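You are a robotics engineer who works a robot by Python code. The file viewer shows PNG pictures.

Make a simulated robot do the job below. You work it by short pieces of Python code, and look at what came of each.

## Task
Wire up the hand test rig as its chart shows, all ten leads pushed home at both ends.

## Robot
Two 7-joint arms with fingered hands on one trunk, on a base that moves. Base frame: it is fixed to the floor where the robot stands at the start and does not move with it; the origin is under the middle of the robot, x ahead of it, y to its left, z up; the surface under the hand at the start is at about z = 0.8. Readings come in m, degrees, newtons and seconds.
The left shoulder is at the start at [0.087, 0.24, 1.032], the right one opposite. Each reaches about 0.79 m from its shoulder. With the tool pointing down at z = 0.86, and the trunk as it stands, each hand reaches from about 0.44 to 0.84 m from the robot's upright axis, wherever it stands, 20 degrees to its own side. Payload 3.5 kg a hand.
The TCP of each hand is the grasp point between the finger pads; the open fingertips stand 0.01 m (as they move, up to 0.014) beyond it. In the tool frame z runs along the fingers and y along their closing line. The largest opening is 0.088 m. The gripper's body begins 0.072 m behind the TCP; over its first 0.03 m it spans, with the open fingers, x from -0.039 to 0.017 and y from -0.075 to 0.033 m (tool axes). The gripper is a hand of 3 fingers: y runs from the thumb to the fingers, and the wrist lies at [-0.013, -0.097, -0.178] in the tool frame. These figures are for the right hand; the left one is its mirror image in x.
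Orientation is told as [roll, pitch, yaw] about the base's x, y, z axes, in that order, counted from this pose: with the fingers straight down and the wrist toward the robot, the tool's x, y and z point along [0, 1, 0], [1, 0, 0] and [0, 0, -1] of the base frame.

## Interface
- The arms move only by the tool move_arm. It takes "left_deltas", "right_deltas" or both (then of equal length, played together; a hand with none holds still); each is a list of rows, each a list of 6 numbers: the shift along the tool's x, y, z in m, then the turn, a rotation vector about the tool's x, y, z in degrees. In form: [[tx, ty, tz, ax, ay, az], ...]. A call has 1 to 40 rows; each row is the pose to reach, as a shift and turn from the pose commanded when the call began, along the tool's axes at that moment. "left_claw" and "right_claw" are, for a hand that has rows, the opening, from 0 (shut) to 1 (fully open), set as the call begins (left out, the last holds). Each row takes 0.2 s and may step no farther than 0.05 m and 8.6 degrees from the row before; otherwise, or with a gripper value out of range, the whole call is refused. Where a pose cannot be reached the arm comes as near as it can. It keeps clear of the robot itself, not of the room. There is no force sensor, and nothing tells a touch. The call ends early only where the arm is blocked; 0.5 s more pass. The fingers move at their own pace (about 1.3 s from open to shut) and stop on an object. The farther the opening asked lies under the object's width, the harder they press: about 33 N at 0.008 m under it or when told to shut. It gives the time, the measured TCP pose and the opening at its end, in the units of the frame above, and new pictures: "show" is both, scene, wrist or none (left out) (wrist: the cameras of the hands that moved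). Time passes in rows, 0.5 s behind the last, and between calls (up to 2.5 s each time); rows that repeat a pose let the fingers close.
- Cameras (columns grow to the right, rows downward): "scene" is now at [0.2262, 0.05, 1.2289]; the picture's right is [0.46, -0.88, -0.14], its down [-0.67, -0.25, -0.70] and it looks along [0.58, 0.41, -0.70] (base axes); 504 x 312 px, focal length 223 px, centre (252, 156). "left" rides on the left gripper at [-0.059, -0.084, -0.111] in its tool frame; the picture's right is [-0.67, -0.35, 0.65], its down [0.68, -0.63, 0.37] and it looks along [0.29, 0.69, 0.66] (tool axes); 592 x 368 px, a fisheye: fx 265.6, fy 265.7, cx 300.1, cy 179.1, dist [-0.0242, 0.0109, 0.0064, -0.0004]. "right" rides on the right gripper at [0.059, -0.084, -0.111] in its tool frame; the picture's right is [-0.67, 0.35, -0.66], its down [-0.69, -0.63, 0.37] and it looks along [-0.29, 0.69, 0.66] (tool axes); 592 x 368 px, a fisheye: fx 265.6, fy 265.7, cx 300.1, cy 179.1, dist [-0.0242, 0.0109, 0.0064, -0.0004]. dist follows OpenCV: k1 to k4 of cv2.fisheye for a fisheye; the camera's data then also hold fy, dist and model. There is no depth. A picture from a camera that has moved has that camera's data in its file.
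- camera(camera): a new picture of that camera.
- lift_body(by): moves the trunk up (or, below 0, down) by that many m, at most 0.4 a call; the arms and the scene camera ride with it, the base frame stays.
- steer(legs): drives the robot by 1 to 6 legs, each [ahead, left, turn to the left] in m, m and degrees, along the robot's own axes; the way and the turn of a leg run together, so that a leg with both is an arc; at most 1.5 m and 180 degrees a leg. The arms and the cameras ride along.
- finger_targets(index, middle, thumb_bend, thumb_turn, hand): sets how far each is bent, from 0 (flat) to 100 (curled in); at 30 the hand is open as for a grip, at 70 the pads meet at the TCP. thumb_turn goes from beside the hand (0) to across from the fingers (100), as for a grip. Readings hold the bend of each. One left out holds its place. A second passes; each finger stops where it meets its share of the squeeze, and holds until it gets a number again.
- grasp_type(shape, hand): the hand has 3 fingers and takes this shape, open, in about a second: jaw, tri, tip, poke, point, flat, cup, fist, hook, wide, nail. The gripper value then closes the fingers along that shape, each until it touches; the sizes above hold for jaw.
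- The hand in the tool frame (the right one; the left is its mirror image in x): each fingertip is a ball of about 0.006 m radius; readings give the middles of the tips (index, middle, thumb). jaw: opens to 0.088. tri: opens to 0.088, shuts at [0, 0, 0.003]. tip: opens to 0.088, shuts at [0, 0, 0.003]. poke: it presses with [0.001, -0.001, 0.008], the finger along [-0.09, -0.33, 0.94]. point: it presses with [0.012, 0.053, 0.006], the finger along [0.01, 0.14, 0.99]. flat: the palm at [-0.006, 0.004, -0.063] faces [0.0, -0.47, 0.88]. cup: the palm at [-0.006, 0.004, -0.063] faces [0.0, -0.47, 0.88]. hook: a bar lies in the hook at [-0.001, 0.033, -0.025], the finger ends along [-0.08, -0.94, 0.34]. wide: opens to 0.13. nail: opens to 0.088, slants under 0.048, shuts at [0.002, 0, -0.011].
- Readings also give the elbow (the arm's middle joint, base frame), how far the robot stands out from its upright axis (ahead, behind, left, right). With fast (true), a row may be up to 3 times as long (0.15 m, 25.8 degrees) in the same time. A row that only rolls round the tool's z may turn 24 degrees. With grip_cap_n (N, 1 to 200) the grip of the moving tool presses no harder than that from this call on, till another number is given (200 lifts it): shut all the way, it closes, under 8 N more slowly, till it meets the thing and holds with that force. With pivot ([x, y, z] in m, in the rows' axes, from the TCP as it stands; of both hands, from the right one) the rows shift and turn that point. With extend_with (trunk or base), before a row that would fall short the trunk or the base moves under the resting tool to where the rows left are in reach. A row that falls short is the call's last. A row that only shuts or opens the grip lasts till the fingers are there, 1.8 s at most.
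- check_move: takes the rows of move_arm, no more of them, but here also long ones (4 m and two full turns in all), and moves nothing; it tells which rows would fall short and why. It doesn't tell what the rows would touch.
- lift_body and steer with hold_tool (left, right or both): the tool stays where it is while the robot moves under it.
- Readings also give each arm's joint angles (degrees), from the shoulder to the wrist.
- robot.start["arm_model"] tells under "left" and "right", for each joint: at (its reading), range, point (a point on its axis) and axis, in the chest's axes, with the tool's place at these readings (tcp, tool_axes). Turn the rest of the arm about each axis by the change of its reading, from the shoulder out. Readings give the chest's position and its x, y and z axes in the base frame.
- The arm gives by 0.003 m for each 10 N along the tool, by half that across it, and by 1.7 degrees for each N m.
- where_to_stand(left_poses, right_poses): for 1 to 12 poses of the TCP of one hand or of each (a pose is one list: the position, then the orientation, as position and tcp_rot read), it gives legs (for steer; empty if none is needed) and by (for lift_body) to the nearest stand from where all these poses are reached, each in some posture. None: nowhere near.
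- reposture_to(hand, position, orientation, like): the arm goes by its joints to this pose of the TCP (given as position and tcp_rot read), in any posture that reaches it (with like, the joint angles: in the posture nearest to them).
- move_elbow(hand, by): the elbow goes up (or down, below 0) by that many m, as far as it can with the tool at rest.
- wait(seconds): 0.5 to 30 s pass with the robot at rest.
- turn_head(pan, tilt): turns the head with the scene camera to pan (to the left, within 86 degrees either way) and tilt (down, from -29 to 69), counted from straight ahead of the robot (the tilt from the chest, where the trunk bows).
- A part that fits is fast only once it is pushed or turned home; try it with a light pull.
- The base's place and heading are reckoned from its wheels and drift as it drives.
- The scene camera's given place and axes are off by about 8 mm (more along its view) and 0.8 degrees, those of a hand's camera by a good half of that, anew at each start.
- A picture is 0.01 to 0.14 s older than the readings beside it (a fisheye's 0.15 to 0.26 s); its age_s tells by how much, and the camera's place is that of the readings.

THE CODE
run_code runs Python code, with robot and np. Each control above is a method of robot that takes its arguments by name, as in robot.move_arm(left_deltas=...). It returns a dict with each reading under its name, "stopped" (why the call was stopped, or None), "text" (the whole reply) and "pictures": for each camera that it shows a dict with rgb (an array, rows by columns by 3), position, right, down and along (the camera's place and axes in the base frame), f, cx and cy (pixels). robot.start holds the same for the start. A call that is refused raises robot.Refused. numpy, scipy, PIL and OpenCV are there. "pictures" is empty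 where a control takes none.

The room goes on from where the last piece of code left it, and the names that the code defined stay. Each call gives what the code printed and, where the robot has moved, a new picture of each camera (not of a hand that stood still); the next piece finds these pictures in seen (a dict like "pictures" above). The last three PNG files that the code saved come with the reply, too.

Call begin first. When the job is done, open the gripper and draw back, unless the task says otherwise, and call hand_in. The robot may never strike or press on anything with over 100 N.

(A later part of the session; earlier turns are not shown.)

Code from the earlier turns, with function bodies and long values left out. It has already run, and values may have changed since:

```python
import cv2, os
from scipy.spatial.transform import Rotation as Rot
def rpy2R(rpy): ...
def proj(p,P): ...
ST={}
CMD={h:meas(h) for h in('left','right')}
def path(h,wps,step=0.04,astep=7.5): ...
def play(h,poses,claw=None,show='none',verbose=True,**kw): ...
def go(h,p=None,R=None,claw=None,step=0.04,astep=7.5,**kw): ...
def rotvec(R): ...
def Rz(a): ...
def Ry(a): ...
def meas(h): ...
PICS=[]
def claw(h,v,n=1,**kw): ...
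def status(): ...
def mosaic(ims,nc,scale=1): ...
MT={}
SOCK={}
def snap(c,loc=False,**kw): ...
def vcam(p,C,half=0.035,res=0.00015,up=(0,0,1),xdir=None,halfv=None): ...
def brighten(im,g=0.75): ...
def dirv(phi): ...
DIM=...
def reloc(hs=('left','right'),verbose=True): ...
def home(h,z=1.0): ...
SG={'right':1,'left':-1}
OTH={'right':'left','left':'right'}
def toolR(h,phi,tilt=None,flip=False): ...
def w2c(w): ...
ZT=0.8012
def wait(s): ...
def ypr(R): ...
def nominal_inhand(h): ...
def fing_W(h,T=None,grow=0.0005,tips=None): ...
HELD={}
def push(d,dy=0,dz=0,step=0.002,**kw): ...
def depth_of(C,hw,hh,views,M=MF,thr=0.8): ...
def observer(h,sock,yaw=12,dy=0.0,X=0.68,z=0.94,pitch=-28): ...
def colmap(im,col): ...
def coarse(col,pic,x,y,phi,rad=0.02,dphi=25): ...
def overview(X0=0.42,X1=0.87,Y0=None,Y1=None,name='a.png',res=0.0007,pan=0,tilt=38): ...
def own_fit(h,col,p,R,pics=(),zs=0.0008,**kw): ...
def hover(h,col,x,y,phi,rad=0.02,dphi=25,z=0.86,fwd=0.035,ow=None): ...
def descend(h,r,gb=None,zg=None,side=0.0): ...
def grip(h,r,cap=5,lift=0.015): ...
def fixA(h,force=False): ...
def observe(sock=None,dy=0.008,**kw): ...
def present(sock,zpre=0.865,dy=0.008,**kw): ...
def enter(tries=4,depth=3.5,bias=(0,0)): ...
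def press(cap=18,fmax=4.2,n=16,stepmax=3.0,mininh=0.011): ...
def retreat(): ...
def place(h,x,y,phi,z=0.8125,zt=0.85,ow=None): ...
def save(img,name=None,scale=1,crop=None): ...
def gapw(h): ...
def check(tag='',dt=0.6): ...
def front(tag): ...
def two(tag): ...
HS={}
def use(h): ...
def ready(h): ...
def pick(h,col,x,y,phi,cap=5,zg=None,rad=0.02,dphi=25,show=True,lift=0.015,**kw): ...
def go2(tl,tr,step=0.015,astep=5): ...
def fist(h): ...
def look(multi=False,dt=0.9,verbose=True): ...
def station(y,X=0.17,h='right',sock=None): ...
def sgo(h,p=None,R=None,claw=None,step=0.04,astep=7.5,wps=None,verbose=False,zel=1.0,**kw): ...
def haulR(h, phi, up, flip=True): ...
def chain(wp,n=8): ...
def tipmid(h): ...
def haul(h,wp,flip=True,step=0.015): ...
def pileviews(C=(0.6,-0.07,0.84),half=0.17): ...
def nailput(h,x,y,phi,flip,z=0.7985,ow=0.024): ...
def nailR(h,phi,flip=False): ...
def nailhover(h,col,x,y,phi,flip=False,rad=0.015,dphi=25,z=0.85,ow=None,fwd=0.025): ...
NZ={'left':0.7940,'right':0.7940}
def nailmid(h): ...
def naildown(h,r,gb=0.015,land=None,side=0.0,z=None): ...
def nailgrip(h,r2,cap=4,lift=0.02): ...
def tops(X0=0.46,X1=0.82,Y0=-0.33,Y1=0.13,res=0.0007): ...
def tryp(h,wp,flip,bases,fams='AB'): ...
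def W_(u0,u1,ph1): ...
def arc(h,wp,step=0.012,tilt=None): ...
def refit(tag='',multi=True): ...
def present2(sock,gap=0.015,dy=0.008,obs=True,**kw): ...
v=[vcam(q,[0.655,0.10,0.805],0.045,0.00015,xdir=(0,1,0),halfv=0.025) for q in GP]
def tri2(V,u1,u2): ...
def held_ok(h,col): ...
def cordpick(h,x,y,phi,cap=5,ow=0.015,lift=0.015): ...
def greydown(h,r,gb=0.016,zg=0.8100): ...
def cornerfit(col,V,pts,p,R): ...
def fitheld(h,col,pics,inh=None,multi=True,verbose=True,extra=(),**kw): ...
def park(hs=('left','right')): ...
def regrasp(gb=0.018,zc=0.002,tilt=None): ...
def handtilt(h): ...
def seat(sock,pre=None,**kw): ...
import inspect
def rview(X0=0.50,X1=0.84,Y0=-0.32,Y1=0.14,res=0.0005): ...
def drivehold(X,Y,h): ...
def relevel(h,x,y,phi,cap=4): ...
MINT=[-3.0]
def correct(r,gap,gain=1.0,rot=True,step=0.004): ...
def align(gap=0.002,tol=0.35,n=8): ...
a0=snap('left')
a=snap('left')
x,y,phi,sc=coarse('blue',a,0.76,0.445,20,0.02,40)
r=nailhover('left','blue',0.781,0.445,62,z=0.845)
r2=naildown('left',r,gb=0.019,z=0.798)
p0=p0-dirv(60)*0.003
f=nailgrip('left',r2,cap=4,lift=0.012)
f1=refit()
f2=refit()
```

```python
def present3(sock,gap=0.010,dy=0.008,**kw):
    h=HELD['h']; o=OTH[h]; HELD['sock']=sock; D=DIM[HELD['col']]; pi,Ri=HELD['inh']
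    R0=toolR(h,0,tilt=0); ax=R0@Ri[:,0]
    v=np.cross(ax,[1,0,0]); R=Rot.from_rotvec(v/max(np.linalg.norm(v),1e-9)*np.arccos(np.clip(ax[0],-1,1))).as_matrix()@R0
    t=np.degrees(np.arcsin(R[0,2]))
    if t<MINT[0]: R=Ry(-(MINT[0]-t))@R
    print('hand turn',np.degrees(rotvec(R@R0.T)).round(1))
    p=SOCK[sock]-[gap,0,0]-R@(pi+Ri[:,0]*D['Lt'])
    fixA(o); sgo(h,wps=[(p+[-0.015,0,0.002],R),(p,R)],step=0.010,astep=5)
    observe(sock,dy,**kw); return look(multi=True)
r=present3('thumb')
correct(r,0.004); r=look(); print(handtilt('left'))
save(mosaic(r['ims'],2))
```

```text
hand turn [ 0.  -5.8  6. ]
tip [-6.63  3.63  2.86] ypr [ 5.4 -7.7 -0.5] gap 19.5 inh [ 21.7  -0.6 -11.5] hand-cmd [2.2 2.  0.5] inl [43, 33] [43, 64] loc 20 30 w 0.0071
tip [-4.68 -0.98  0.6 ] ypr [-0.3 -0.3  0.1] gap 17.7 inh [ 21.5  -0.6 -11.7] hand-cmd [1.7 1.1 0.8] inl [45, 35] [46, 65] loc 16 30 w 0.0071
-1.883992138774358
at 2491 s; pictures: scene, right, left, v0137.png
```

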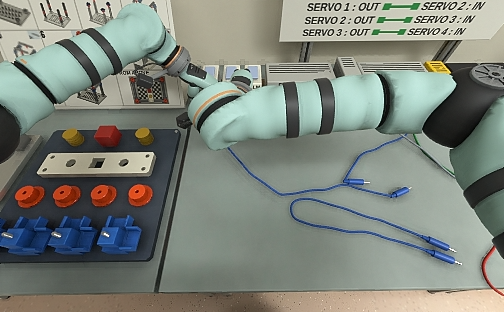

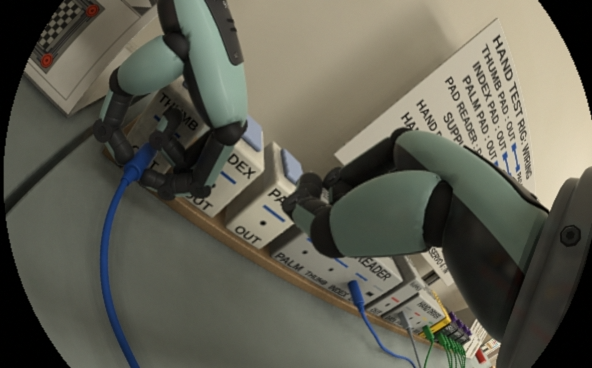

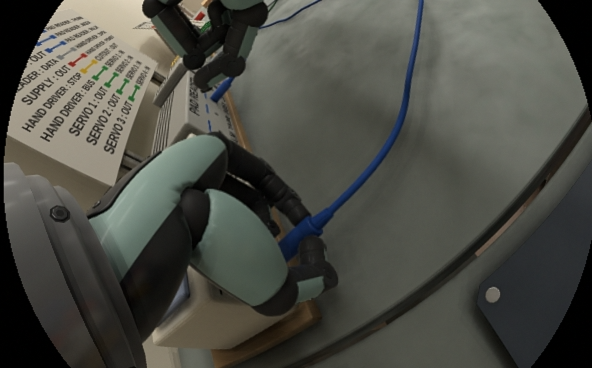

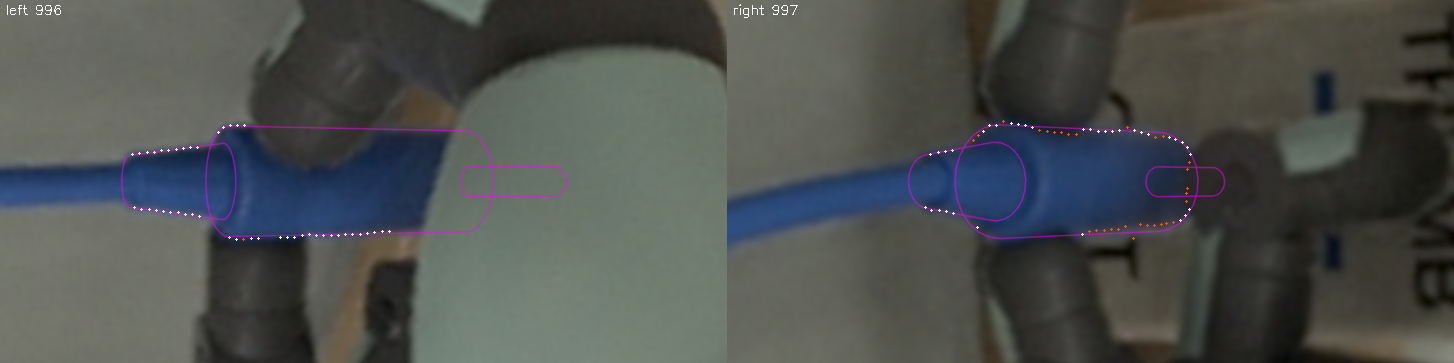

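```python
p_,R_=observer('right','thumb',dy=0.035,X=0.675,z=0.928,yaw=6); sgo('right',p_,R_,step=0.02); go('left',verbose=False)
r=look(multi=True); save(mosaic(r['ims'],2))
```

```text
tip [-4.84 -1.34  0.85] ypr [-0.8 -0.2  0.1] gap 17.8 inh [ 21.3  -0.4 -11.8] hand-cmd [1.6 1.  0.9] inl [51, 47] [51, 53] loc 16 40 w 0.0071
at 2493 s; pictures: scene, right, v0138.png
```

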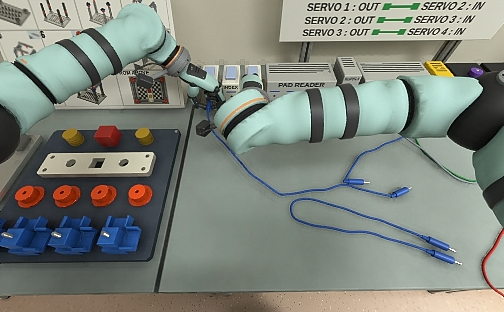

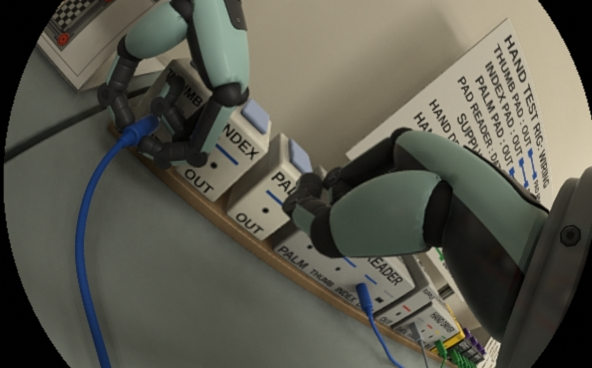

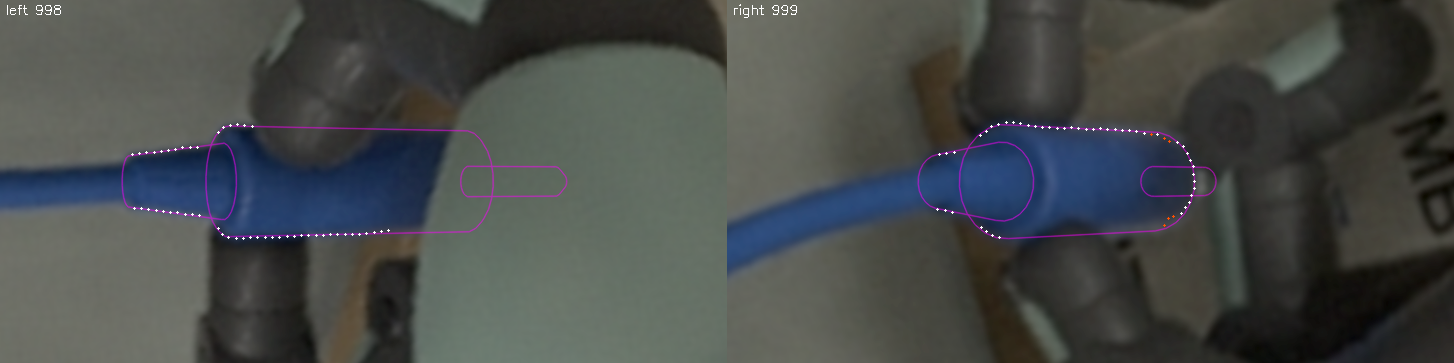

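```python
ok=enter(tries=2,depth=4.5,bias=(0,0.5)); print(ok,handtilt('left'))
if ok: push(3); r=push(3)
save(mosaic(HELD['r']['ims'],2))
```

```text
tip [-2.41  0.18 -0.12] ypr [-0.4 -0.9  0.1] gap 15.4 inh [ 21.6  -0.3 -11.8] hand-cmd [1.  1.2 0.7] inl [43, 48] [43, 53] loc 16 41 w 0.0071
tip [2.83 0.02 0.33] ypr [ 2.9 -2.1 -0. ] gap 10.1 inh [ 20.3  -1.7 -12. ] hand-cmd [-0.3 -0.9 -0. ] inl [46, 38] [48, 57] loc 15 39 w 0.0071
True -1.883992138774358
tip [ 6.27 -0.4   1.75] ypr [ 0.2 -1.1  0.1] gap 6.7 inh [ 20.   -0.7 -12.2] hand-cmd [0.3 0.2 1.5] inl [39, 49] [53, 54] loc 15 38 w 0.0071
tip [ 6.72 -0.22  1.47] ypr [ 0.2 -1.7  0.1] gap 6.3 inh [ 17.6  -0.8 -11.2] hand-cmd [0.3 0.4 2.1] inl [38, 41] [50, 51] loc 14 39 w 0.0072
at 2500 s; pictures: scene, left, v0139.png
```

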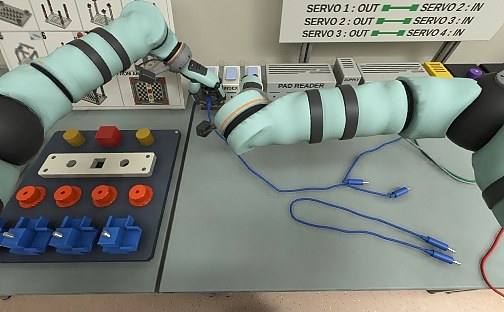

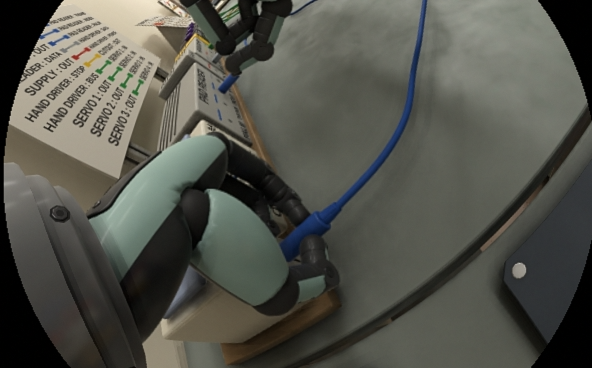

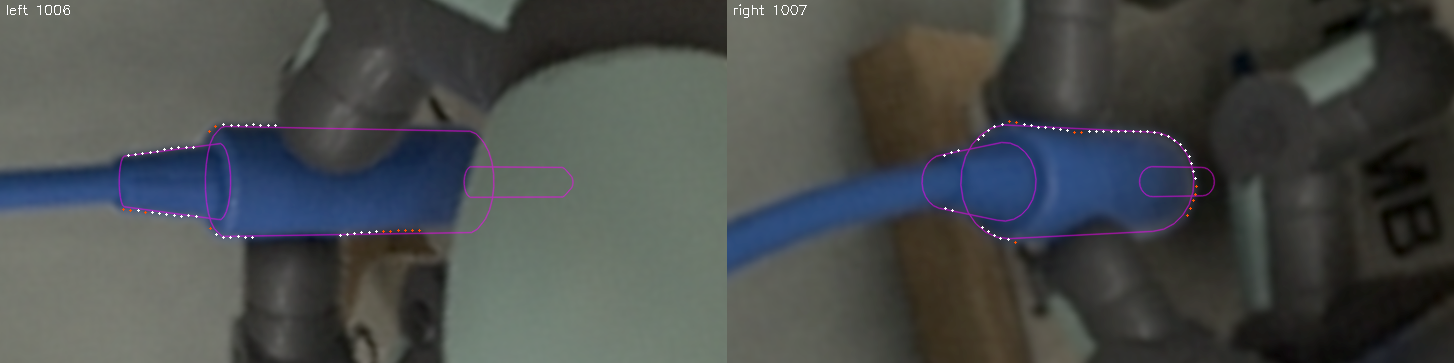

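```python
pi,Ri=HELD['inh']; HELD['inh']=(pi-Ri[:,0]*0.0015,Ri); r=look(multi=True)
r=regrasp(gb=0.019,zc=0.002,tilt=6); save(mosaic(r['ims'],2))
```

```text
tip [6.31 0.   1.07] ypr [ 0.5 -1.1  0.1] gap 6.7 inh [ 17.2  -0.9 -10.7] hand-cmd [0.2 0.4 2.2] inl [50, 34] [50, 50] loc 14 39 w 0.0072
tip [ 6.29 -0.4   0.49] ypr [-0.  -1.   0.1] gap 6.7 inh [17.8  0.7  4.7] hand-cmd [-0.4  0.3  0.3] inl [72, 65] [81, 73] loc 17 45 w 0.0222
grip point err [-1.1  0.8  1. ]
tip [ 6.27 -0.41  0.4 ] ypr [-0.  -1.  -0.1] gap 6.7 inh [18.4 -0.3  4.2] hand-cmd [-0.2 -0.2  0.5] inl [72, 66] [78, 73] loc 18 44 w 0.0222
grip point err [-0.5 -0.3  0.5]
tip [ 5.83 -0.54  0.91] ypr [-1.1 -1.7 -0.1] gap 7.2 inh [18.1 -0.5  3.7] hand-cmd [-0.2 -0.2  0.4] inl [55, 43] [57, 51] loc 19 44 w 0.0055
at 2518 s; pictures: scene, left, v0140.png
```

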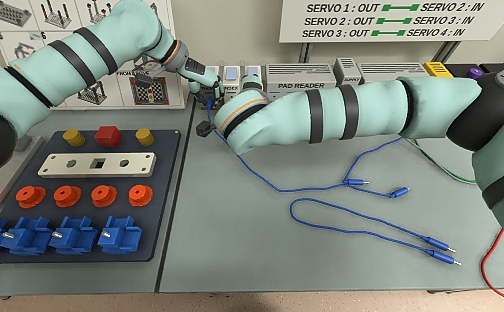

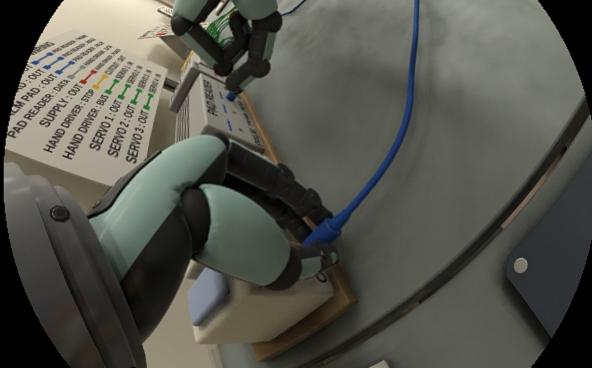

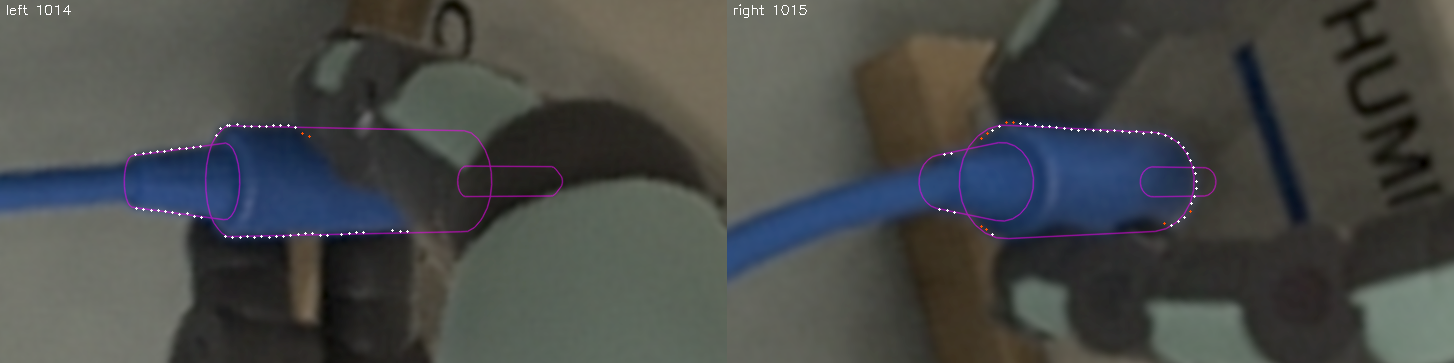

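```python
g=press(cap=16,fmax=4.0); print('gap',g); save(mosaic(HELD['r']['ims'],2))
```

```text
tip [ 6.45 -0.49  0.64] ypr [-1.2 -1.6 -0. ] gap 6.5 inh [18.2 -0.4  4.3] hand-cmd [ 0.3 -0.   0.7] inl [40, 43] [41, 46] loc 18 44 w 0.003
tip [ 6.75 -0.38  0.66] ypr [-0.1 -1.8 -0.1] gap 6.2 inh [17.7 -0.7  4.4] hand-cmd [-1.9 -0.2  0.6] inl [38, 45] [40, 48] loc 18 43 w 0.003
tip [ 8.09 -0.51  1.22] ypr [ 1.4 -1.4 -0.1] gap 4.9 inh [16.8 -0.8  4.3] hand-cmd [-2.7 -0.8  0.8] inl [49, 42] [49, 48] loc 18 44 w 0.0026
tip [12.01 -0.29  1.21] ypr [ 0.2 -1.6 -0.1] gap 1.0 inh [17.7 -0.5  4. ] hand-cmd [-2.7 -0.2  0.2] inl [41, 44] [43, 48] loc 15 42 w 0.0034
tip [11.83 -0.49  1.3 ] ypr [ 0.2 -1.3 -0.1] gap 1.2 inh [16.9 -0.6  3.9] hand-cmd [-4.1 -0.6  0. ] inl [48, 47] [49, 51] loc 15 42 w 0.004
bottomed, gap 1.17 defl 3.9
tip [12.82 -0.33  0.44] ypr [-0.3 -0.5 -0.2] gap 0.2 inh [16.3  0.5  5.2] hand-cmd [0.4 0.8 0.8] inl [72, 70] [79, 72] loc 13 45 w 0.019
gap 0.1796548981983781
at 2529 s; pictures: scene, left, v0141.png
```

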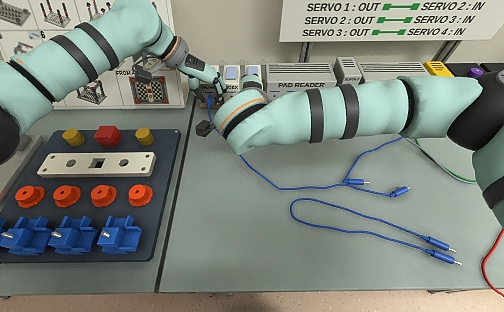

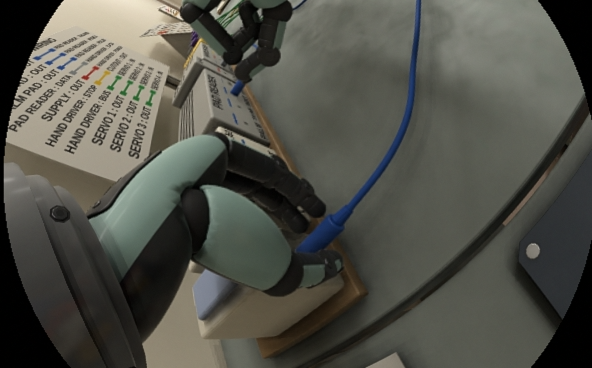

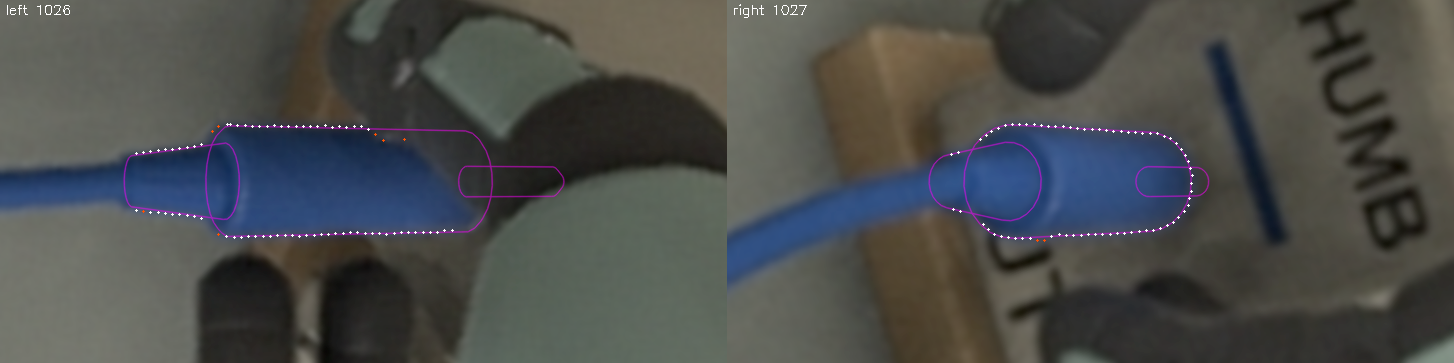

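```python
f=retreat(); HELD.clear(); HS.clear(); park(('right',)); fist('left')
def topview(h,sock,dy=0.04,X=0.875,z=0.915,tilt=0):
    y=SOCK[sock][1]; s=SG[h]
    R=toolR(h,0,tilt); cam=np.array([X-0.059,y-s*dy,z+0.111]); p=cam-R@MT[h][0]
    if CMD[h][0][2]<0.91: sgo(h,[CMD[h][0][0],CMD[h][0][1],0.93],None)
    sgo(h,p,R); wait(0.9); return snap(h,True,verbose=False)
a=topview('left','thumb',dy=0.02); print(a['nloc'],a['position'])
v=vcam(a,SOCK['thumb']-[0.012,0,0],0.03,0.0001,xdir=[1,0,0]); save(brighten(v['rgb']))
```

```text
SEATED thumb [-0.5  -0.34  0.65] [-0.2 -0.7 -0.2] [56, 70] [59, 72]
NOT REACHABLE left left hand would fall short: row 5 (row 5: the arm is stretched; short by 0.024 m and 1.0 degrees; the last pose is in reach with the trunk moved by -0.1 m; with extend_with the robot looks for a place from which the rows are in reach)
Traceback (most recent call last):
  File "code247", line 7, in <module>
    a=topview('left','thumb',dy=0.02); print(a['nloc'],a['position'])
  File "code247", line 6, in topview
    sgo(h,p,R); wait(0.9); return snap(h,True,verbose=False)
    ~~~^^^^^^^
  File "code117", line 12, in sgo
    print('NOT REACHABLE',h,t.split('\n')[0]); raise RuntimeError('unreachable')
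                                               ^^^^^^^^^^^^^^^^^^^^^^^^^^^^^^^^^
RuntimeError: unreachable
at 2538 s; pictures: scene, right, left
```

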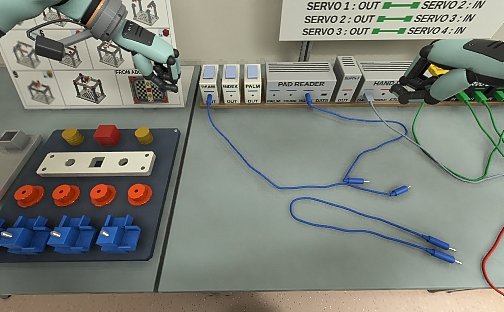

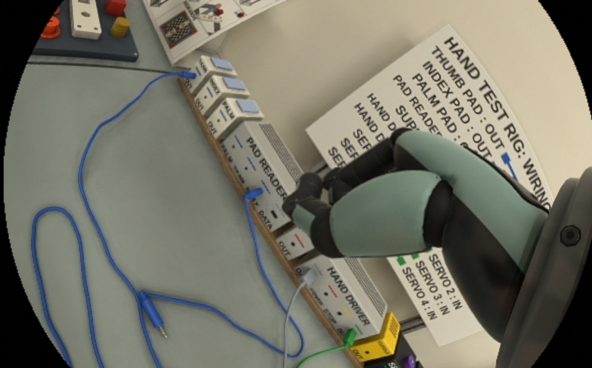

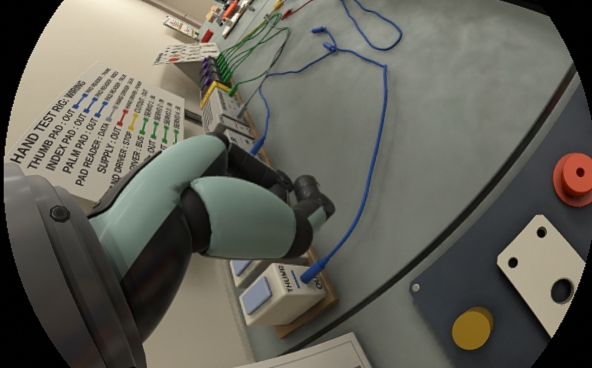

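```python
park(('left',))
pa=[p for p in PICS if p['id']==996][0]; pb=[p for p in PICS if p['id']==997][0]
C=pb['tcp']['left'][0]+[0,0,0.02]
v=vcam(pb,C,0.07,0.0002); im=brighten(v['rgb']).copy()
for yy in np.arange(-0.06,0.061,0.01):
    for zz in (-0.01,0,0.01,0.02):
        u=proj(v,np.array([[C[0]-0.002,0.4535+yy,0.841+zz]]))[0]; cv2.circle(im,(int(u[0]),int(u[1])),2,(255,255,0) if zz==0 else (255,0,0),-1)
save(im); s=overview(X0=0.38,Y0=-0.20,Y1=0.62)
```

```text
at 2540 s; pictures: scene, left, v0142.png, v0143.png
```

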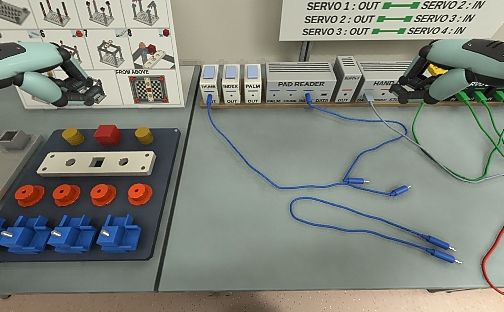

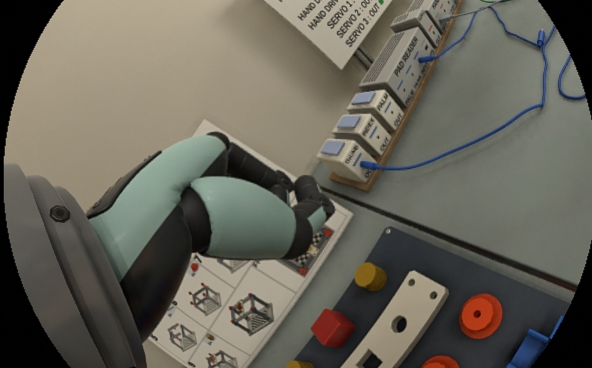

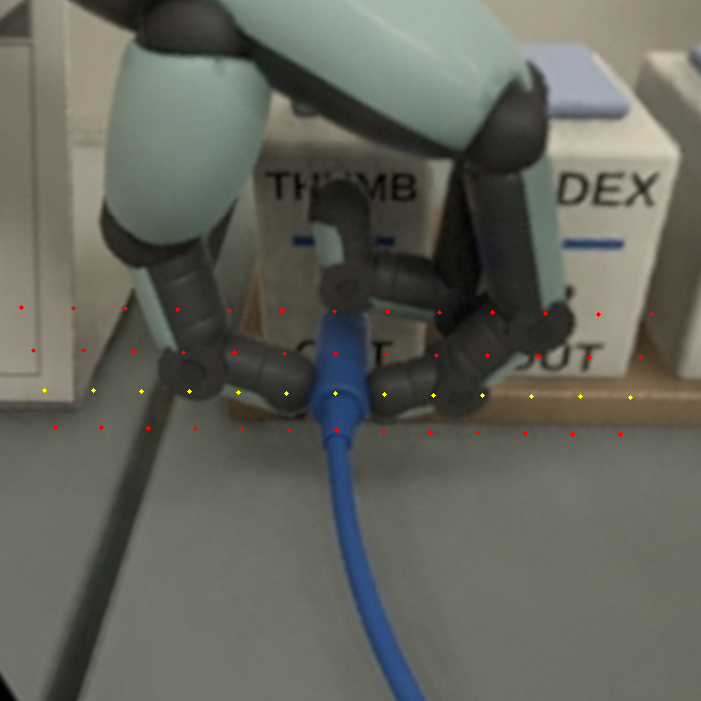

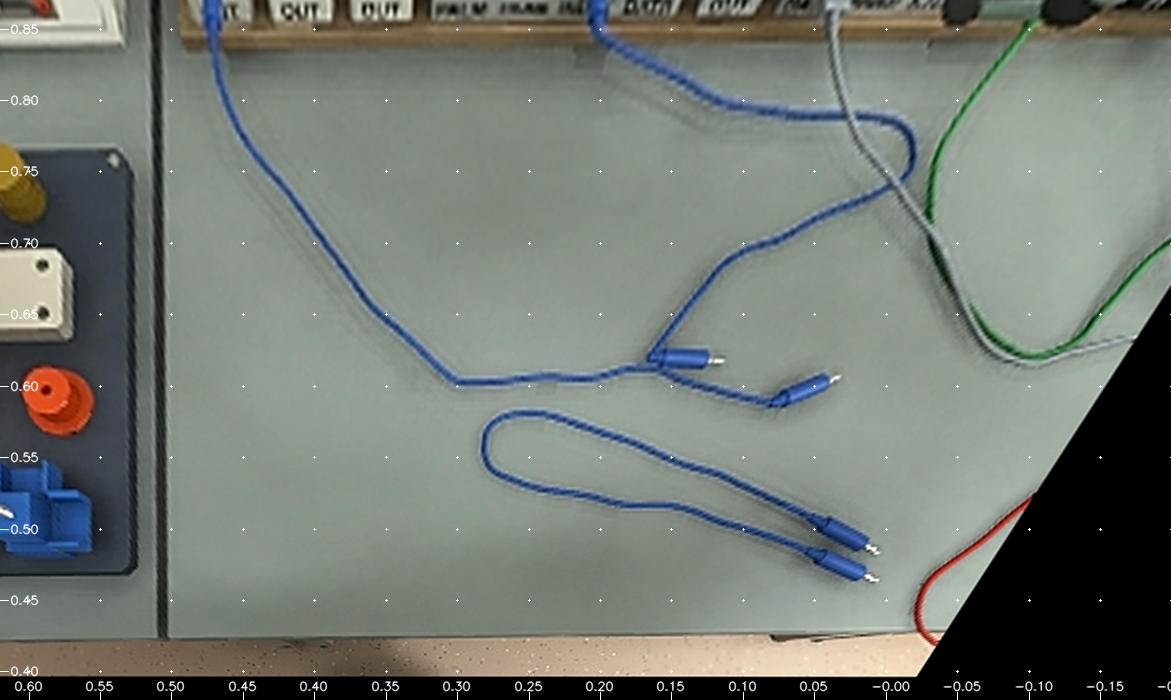

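```python
wp=[(0.60,0.05,0.85,-65,0),(0.598,0.056,0.795,-65,0),(0.62,0.08,0.84,-60,0),(0.72,0.2,0.84,-20,0),(0.825,0.2485,0.83,0,0)]
tryp('right',wp,False,[(0.16,0.355),(0.13,0.355),(0.10,0.355),(0.13,0.42),(0.10,0.30),(0.07,0.33)],fams='A')
wp=[(0.62,0.13,0.85,-90,0),(0.62,0.14,0.795,-90,0),(0.64,0.2,0.84,-70,0),(0.72,0.35,0.84,-20,0),(0.825,0.399,0.83,0,0)]
tryp('right',wp,False,[(0.16,0.45),(0.13,0.45),(0.10,0.45),(0.10,0.40),(0.07,0.40),(0.13,0.52)],fams='A')
tryp('left',wp,False,[(0.16,0.25),(0.16,0.18),(0.13,0.2)],fams='B')
```

```text
right flip False (0.16, 0.355) [('A', 1.1, 0.0, 1)]
right flip False (0.13, 0.355) [('A', 1.02, 0.0, 13), ('A', 1.1, 0.0, 11), ('A', 1.18, 0.0, 1)]
right flip False (0.1, 0.355) [('A', 1.02, 0.026, 18), ('A', 1.1, 0.029, 16), ('A', 1.18, 0.029, 1)]
right flip False (0.13, 0.42) [('A', 1.1, 0.0, 1)]
right flip False (0.1, 0.3) [('A', 1.02, 0.031, 2), ('A', 1.1, 0.033, 2), ('A', 1.18, 0.035, 1)]
right flip False (0.07, 0.33) [('A', 1.02, 0.054, 4), ('A', 1.1, 0.061, 7), ('A', 1.18, 0.062, 1)]
right flip False (0.16, 0.45) [('A', 1.02, 0.0, 6), ('A', 1.1, 0.0, 5), ('A', 1.18, 0.0, 1)]
right flip False (0.13, 0.45) [('A', 1.02, 0.001, 9), ('A', 1.1, 0.001, 9), ('A', 1.18, 0.001, 1)]
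right flip False (0.1, 0.45) [('A', 1.02, 0.03, 2), ('A', 1.1, 0.032, 4), ('A', 1.18, 0.035, 1)]
right flip False (0.1, 0.4) [('A', 1.02, 0.041, 15), ('A', 1.1, 0.045, 14), ('A', 1.18, 0.044, 3)]
right flip False (0.07, 0.4) [('A', 1.02, 0.068, 21), ('A', 1.1, 0.074, 11), ('A', 1.18, 0.074, 3)]
right flip False (0.13, 0.52) [('A', 1.1, 0.0, 1)]
left flip False (0.16, 0.25) [('B', 1.02, 0.0, 25), ('B', 1.1, 0.0, 25)]
left flip False (0.16, 0.18) [('B', 1.02, 0.0, 34), ('B', 1.1, 0.0, 42), ('B', 1.18, 0.0, 1)]
left flip False (0.13, 0.2) [('B', 1.02, 0.0, 14), ('B', 1.1, 0.0, 14)]
at 2540 s; pictures: none, as the robot has not moved
```

```python
station(0.355,X=0.125,h='left'); sgo('left',*home('left'))
sgo('right',[0.66,0.05,0.93],nailR('right',-65))
r=nailhover('right','blue',0.598,0.056,-65)
print(r['p'],ypr(r['R']),r['ninl']); status(); save(mosaic(r['ims'],1))
```

```text
loc left 1031 n 22 / 22 face 19 med 0.05 d mm [ 0.4 -0.4 -0. ] deg [-0.   -0.03 -0.24] sd [0.25 0.29 0.28]
reloc: base [0.1255 0.3555 0.2879] -> [0.1257 0.3572 0.0459]
fit blue p [0.6029 0.0386 0.8069] ypr [-68.6   0.2   0. ] sd mm [0.39 0.14 0.67] deg [0.02 2.11 1.16] inl [112] of [113] {}
score 0.83
[0.6029 0.0386 0.8069] [-68.6127   0.1673   0.002 ] [112]
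left [0.6031 0.5759 0.9959] [  0.2 -14.9 -25. ] cmderr [-2.7 -1.2 -4.1] w 0.0808 fist q [95.4, 107.7, -57.7, 139.3, 96.4, -56.5, 60.7] elb [0.302 0.871 1.133]
right [0.6077 0.0342 0.8495] [-0.1  0.  24.7] cmderr [-0.9  0.9 -0.5] w 0.0219 nail q [77.1, 108.9, -70.0, 128.3, 94.3, -42.2, 33.9] elb [ 0.293 -0.165  1.116]
base [0.1257 0.3572 0.0459] chest [0.1889 0.3568 1.0316] t 2553.5
at 2553 s; pictures: scene, right, left, v0144.png
```

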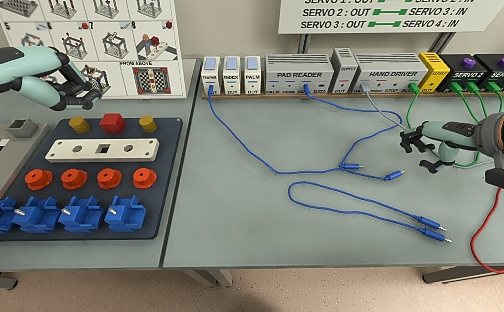

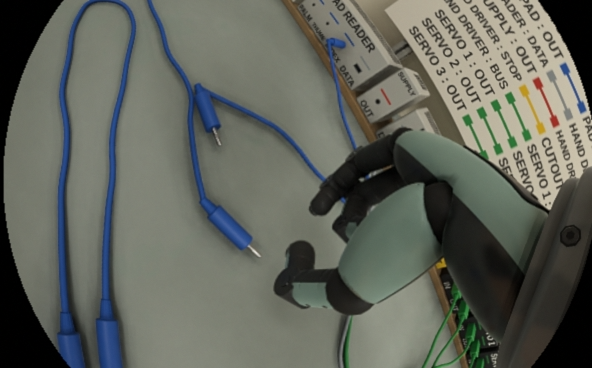

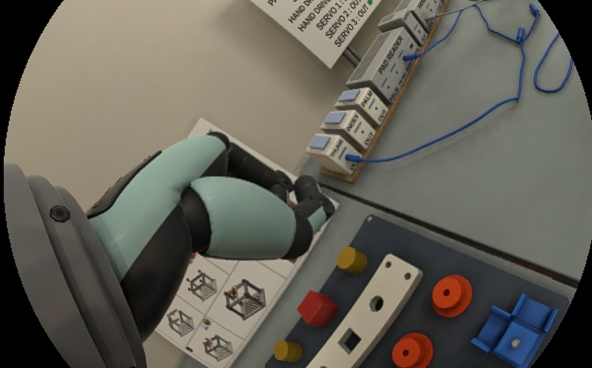

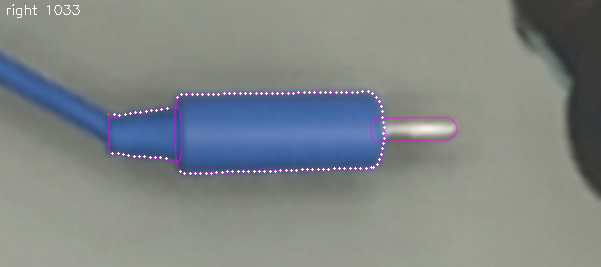

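```python
r2=naildown('right',r,gb=0.021); f=nailgrip('right',r2,cap=4)
haul('right',[(0.61,0.075,0.86,-68,0),(0.66,0.125,0.88,-50,0),(0.73,0.19,0.87,-25,0),(0.77,0.245,0.84,0,0)],flip=False,step=0.012); f2=refit()
save(mosaic(f['ims']+f2['ims'],2))
```

```text
fit blue p [0.6024 0.0381 0.8069] ypr [-68.5   0.3   0. ] sd mm [0.53 0.35 0.7 ] deg [0.01 2.26 1.62] inl [63] of [64] {}
xy err [-0.9  0.2  0. ]
down [0.5967 0.0567 0.795 ] [[0.0015, 0.0172, -0.0107], [-0.0075, -0.0026, -0.0386], [0.0019, -0.0172, -0.0111]]
w 0.0071 [[0.0025, 0.0095, -0.0102], [-0.009, -0.0029, -0.0457], [0.0021, -0.0118, -0.011]] centre [ -3.4  -2.5 -12.9] [-67.    1.9   0. ] [51] [51]
w 0.007 [[0.0023, 0.0082, -0.011], [-0.009, -0.0029, -0.0457], [0.0018, -0.0126, -0.0106]] [91.1, 45.2, -61.8, 61.4, 138.0, -85.5, -35.3]
 w 0.007 centre [ -2.8  -3.7 -13.4] axis [-1.    0.05  0.07] ypr [2.5 4.  0.2] [50] [50]
at 2569 s; pictures: scene, right, v0145.png
```

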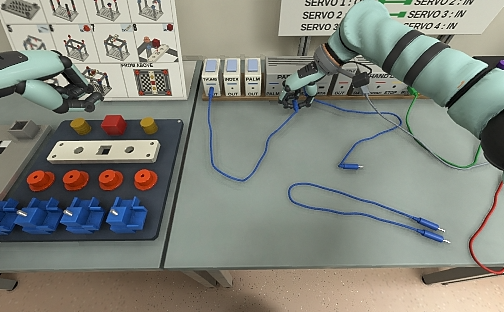

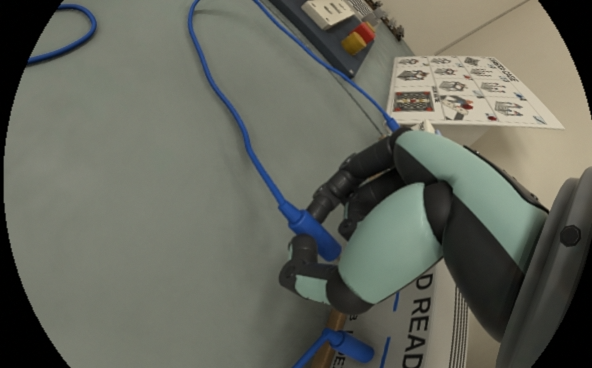

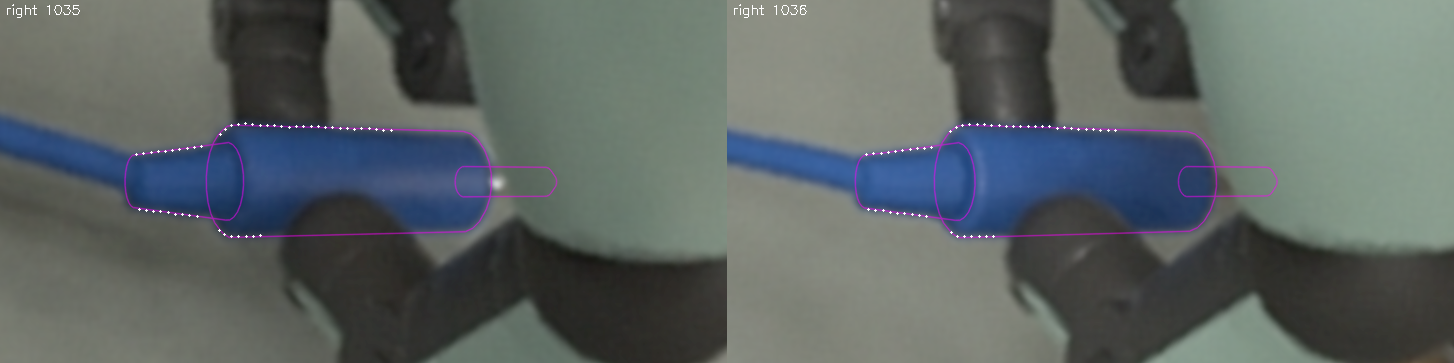

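```python
drivehold(0.165,0.34,'right')
sgo('left',[0.74,0.40,0.925],rpy2R([0,-22,-12])); reloc(('left',))
OB=dict(dy=0.035,X=0.675,z=0.928,yaw=6)
r=present3('rTHUMB',**OB)
correct(r,0.004); r=look(); print(handtilt('right'))
save(mosaic(r['ims'],2))
```

```text
loc left 1037 n 16 / 16 face 11 med 0.05 d mm [-1.   0.3  0.6] deg [-0.14  0.03 -0.07] sd [0.27 0.46 0.36]
reloc: base [ 0.1683  0.3383 -0.2541] -> [ 0.1673  0.3392 -0.3257]
hand turn [ 0.  -4.  -2.9]
tip [-7.49  0.6  -0.4 ] ypr [-1.4 -1.8  0.3] gap 20.5 inh [-18.1  -1.8 -11.2] hand-cmd [ 2.  -0.1  0.3] inl [49, 44] [54, 55] loc 3 16 w 0.007
tip [-3.24 -0.79 -0.89] ypr [ 0.2 -0.5  0.2] gap 16.2 inh [-18.5  -1.7 -11.1] hand-cmd [ 2.5 -1.2 -0.7] inl [52, 48] [53, 56] loc 3 18 w 0.007
2.1911901170781927
at 2583 s; pictures: scene, right, left, v0146.png
```

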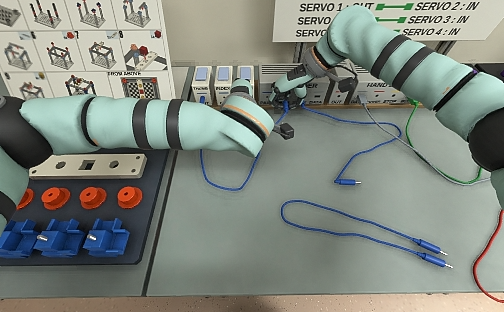

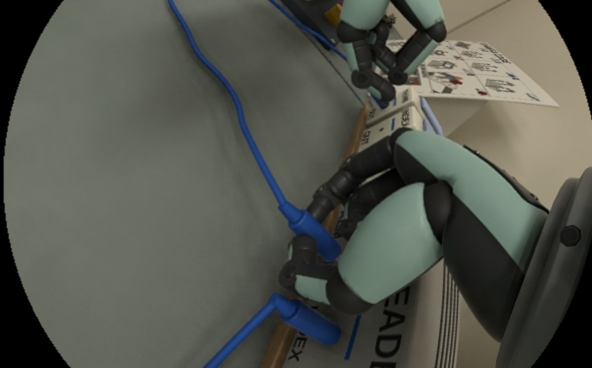

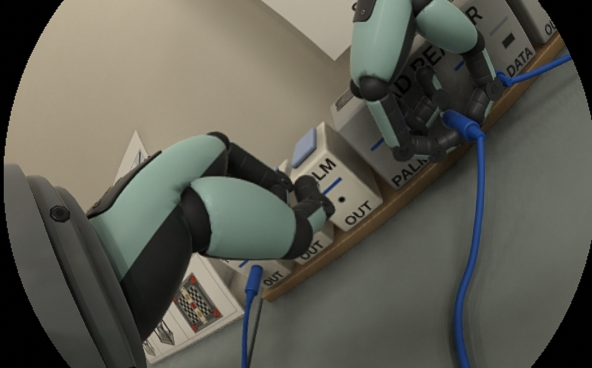

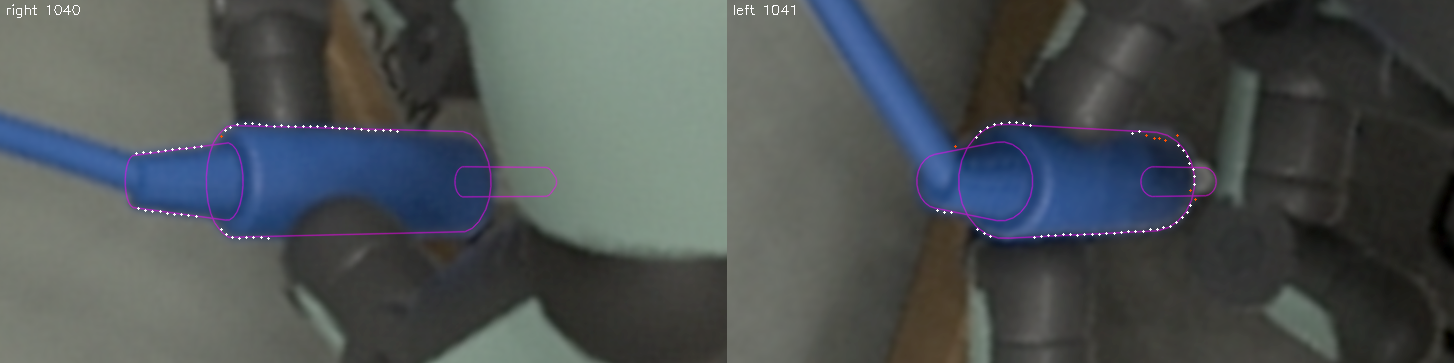

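```python
ok=enter(tries=2,depth=4.5,bias=(-0.2,0.6)); print(ok,handtilt('right'))
if ok: push(3); r=push(2)
save(mosaic(HELD['r']['ims'],2))
```

```text
tip [-2.5   0.84  0.09] ypr [ 0.2 -0.3  0.2] gap 15.5 inh [-18.2  -1.9 -11.3] hand-cmd [ 2.3  0.1 -0.4] inl [52, 45] [54, 54] loc 2 17 w 0.007
tip [-2.66  0.66 -0.36] ypr [ 0.4 -0.6  0.2] gap 15.7 inh [-18.9  -1.3 -10.8] hand-cmd [ 0.9 -0.2 -0.4] inl [53, 45] [53, 52] loc 2 16 w 0.007
tip [-2.08  0.29 -0.19] ypr [ 0.2 -0.4  0.3] gap 15.1 inh [-18.6  -1.5 -11. ] hand-cmd [ 1.1  0.3 -0.6] inl [52, 46] [53, 55] loc 2 17 w 0.007
tip [3.54 0.19 0.87] ypr [3.6 0.4 0.2] gap 9.4 inh [-14.9  -0.3 -10.9] hand-cmd [ 2.8 -1.6  0.1] inl [57, 38] [59, 44] loc 3 18 w 0.0063
True 2.1911901170781927
tip [4.8  0.22 0.88] ypr [3.3 0.3 0.2] gap 8.2 inh [-13.8  -0.4 -11.1] hand-cmd [ 2.2 -1.5 -0. ] inl [59, 40] [62, 43] loc 2 19 w 0.0063
tip [6.05 0.06 0.76] ypr [2.2 1.  0.2] gap 6.9 inh [-13.2  -0.7 -10.8] hand-cmd [ 2.1 -1.1  0.3] inl [64, 35] [64, 40] loc 2 18 w 0.0062
at 2592 s; pictures: scene, right, v0147.png
```

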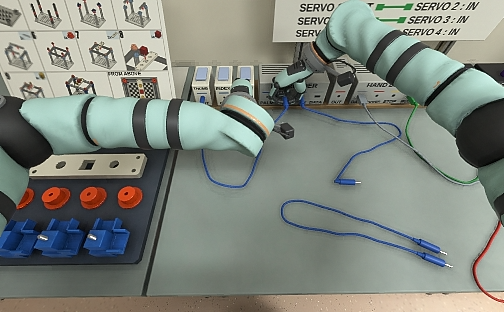

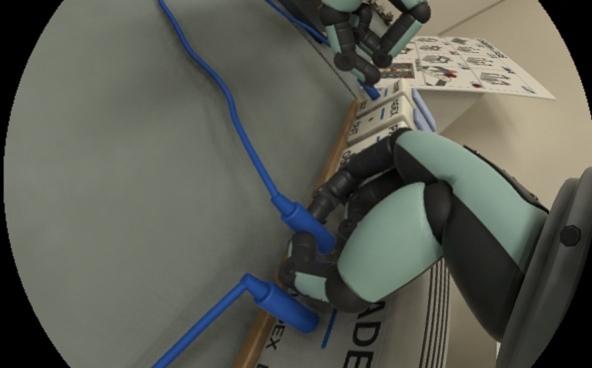

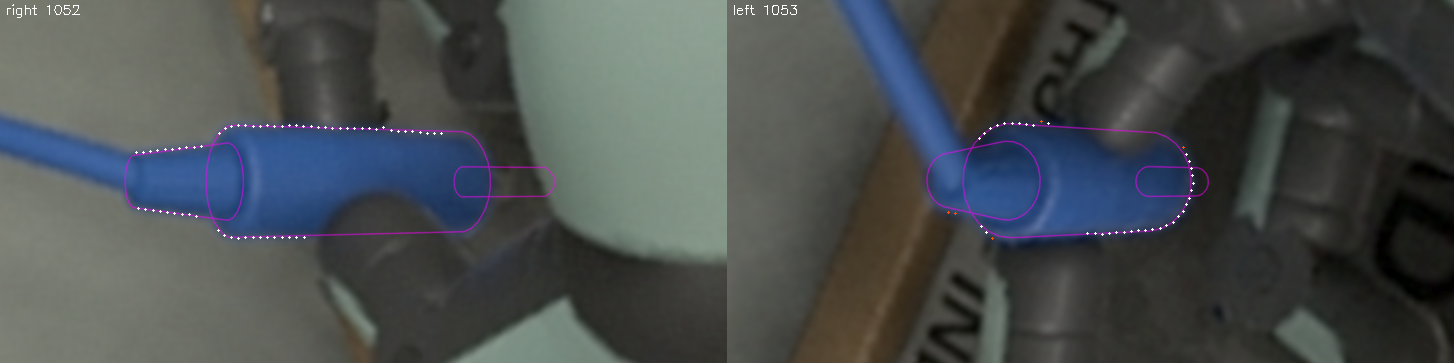

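```python
src=inspect.getsource(regrasp).replace("claw(h,w2c(D['W']+0.010),n=3,verbose=False); wait(0.3)","claw(h,w2c(D['W']+(0.010 if ST[h+'_shape']=='tri' else 0.005)),n=3,verbose=False); wait(0.3)")
src=src.replace("go(h,CMD[h][0]+[-0.008,0,0.0],None,step=0.004,verbose=False)","go(h,CMD[h][0]+[-0.004,0,0.004],None,step=0.003,verbose=False)")
exec(src); REGRASP_SRC=src
r=regrasp(gb=0.019,zc=0.002,tilt=5); save(mosaic(r['ims'],2))
```

```text
tip [ 5.88 -0.02  0.57] ypr [ 1.5 -1.   0.1] gap 7.1 inh [-18.7   1.5   3.8] hand-cmd [ 0.8 -2.  -0.9] inl [81, 70] [81, 72] loc 4 26 w 0.0251
grip point err [0.3 1.1 0.5]
tip [5.88 0.02 0.58] ypr [ 1.5 -1.1  0. ] gap 7.1 inh [-18.1   0.9   4. ] hand-cmd [ 1.5 -2.2 -0.2] inl [80, 68] [82, 73] loc 2 26 w 0.0251
grip point err [0.8 0.4 0.7]
tip [5.64 0.26 1.03] ypr [ 3.7 -2.4 -0.1] gap 7.3 inh [-18.2   0.    4.2] hand-cmd [ 1.3 -1.6  0.1] inl [60, 43] [61, 47] loc 4 26 w 0.0085
at 2608 s; pictures: scene, right, v0148.png
```

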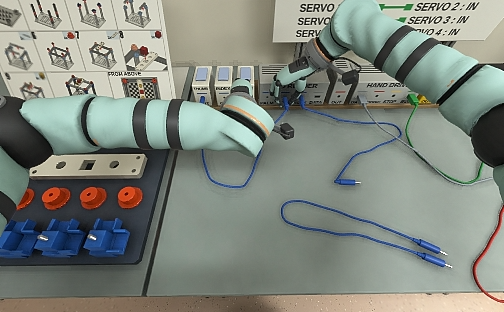

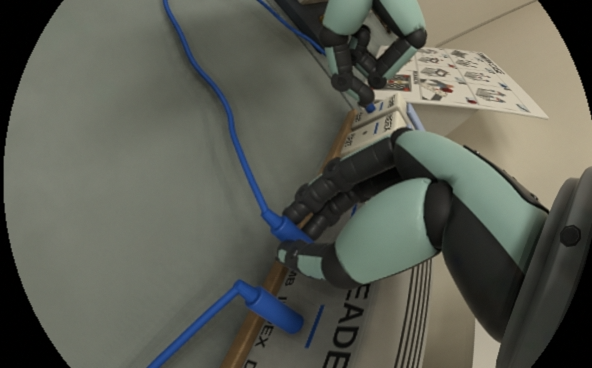

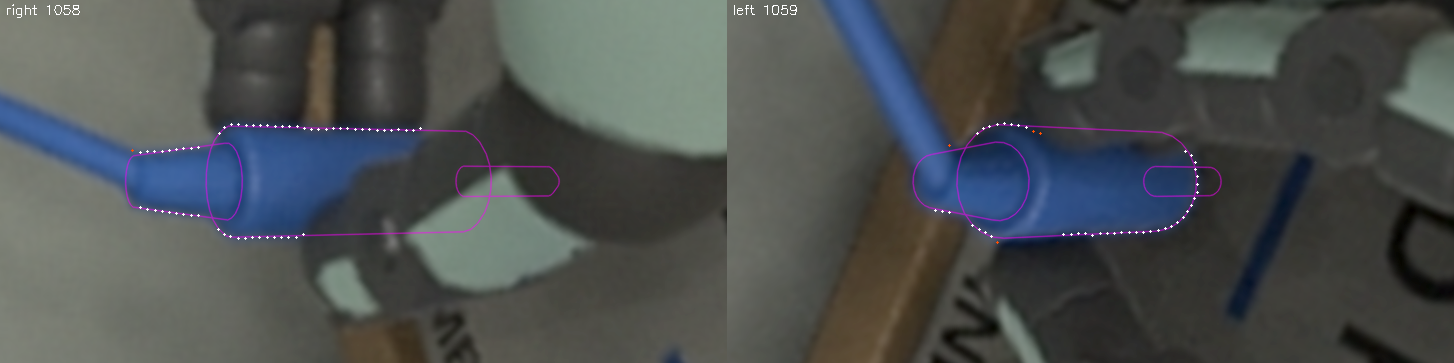

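```python
g=press(cap=16,fmax=4.2); print('gap',g); save(mosaic(HELD['r']['ims'],2))
```

```text
tip [5.52 0.35 1.17] ypr [ 4.  -3.  -0.1] gap 7.4 inh [-18.    0.1   4.3] hand-cmd [ 1.3 -1.7  0.2] inl [49, 37] [51, 41] loc 4 27 w 0.007
tip [6.09 0.24 1.13] ypr [ 1.8 -3.   0. ] gap 6.9 inh [-16.9  -0.8   4.4] hand-cmd [-0.1 -1.1 -0.3] inl [58, 39] [59, 44] loc 7 24 w 0.0064
tip [7.71 0.24 1.03] ypr [ 1.2 -1.6  0. ] gap 5.3 inh [-16.3  -0.9   4.9] hand-cmd [-0.8 -1.3 -0.1] inl [50, 37] [52, 41] loc 6 25 w 0.0062
tip [8.44 0.17 0.93] ypr [1.4 0.5 0.1] gap 4.6 inh [-14.4  -0.9   5.8] hand-cmd [-1.3 -1.7  1. ] inl [54, 31] [55, 40] loc 9 28 w 0.0061
tip [12.37  0.15  0.93] ypr [ 0.2 -0.7  0.1] gap 0.6 inh [-14.4  -1.5   5.7] hand-cmd [-0.4 -1.   0.7] inl [58, 34] [59, 41] loc 7 26 w 0.0063
tip [12.49  0.02  0.64] ypr [ 0.2 -0.5  0.1] gap 0.5 inh [-11.7  -1.5   7.4] hand-cmd [-0.3 -1.2  2.2] inl [56, 28] [57, 36] loc 8 24 w 0.0048
tip [12.46  0.02  0.64] ypr [ 0.1 -1.2  0.1] gap 0.5 inh [-10.9  -1.9   7.6] hand-cmd [-2.  -0.8  2.3] inl [67, 34] [69, 43] loc 7 25 w 0.0069
slipped, gap 0.54
tip [12.84 -0.01  0.41] ypr [ 0.1 -0.9 -0. ] gap 0.2 inh [-12.    0.3   6.3] hand-cmd [ 0.3 -3.1  0.8] inl [90, 62] [94, 70] loc 5 25 w 0.0215
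gap 0.156877171121228
at 2622 s; pictures: scene, right, v0149.png
```

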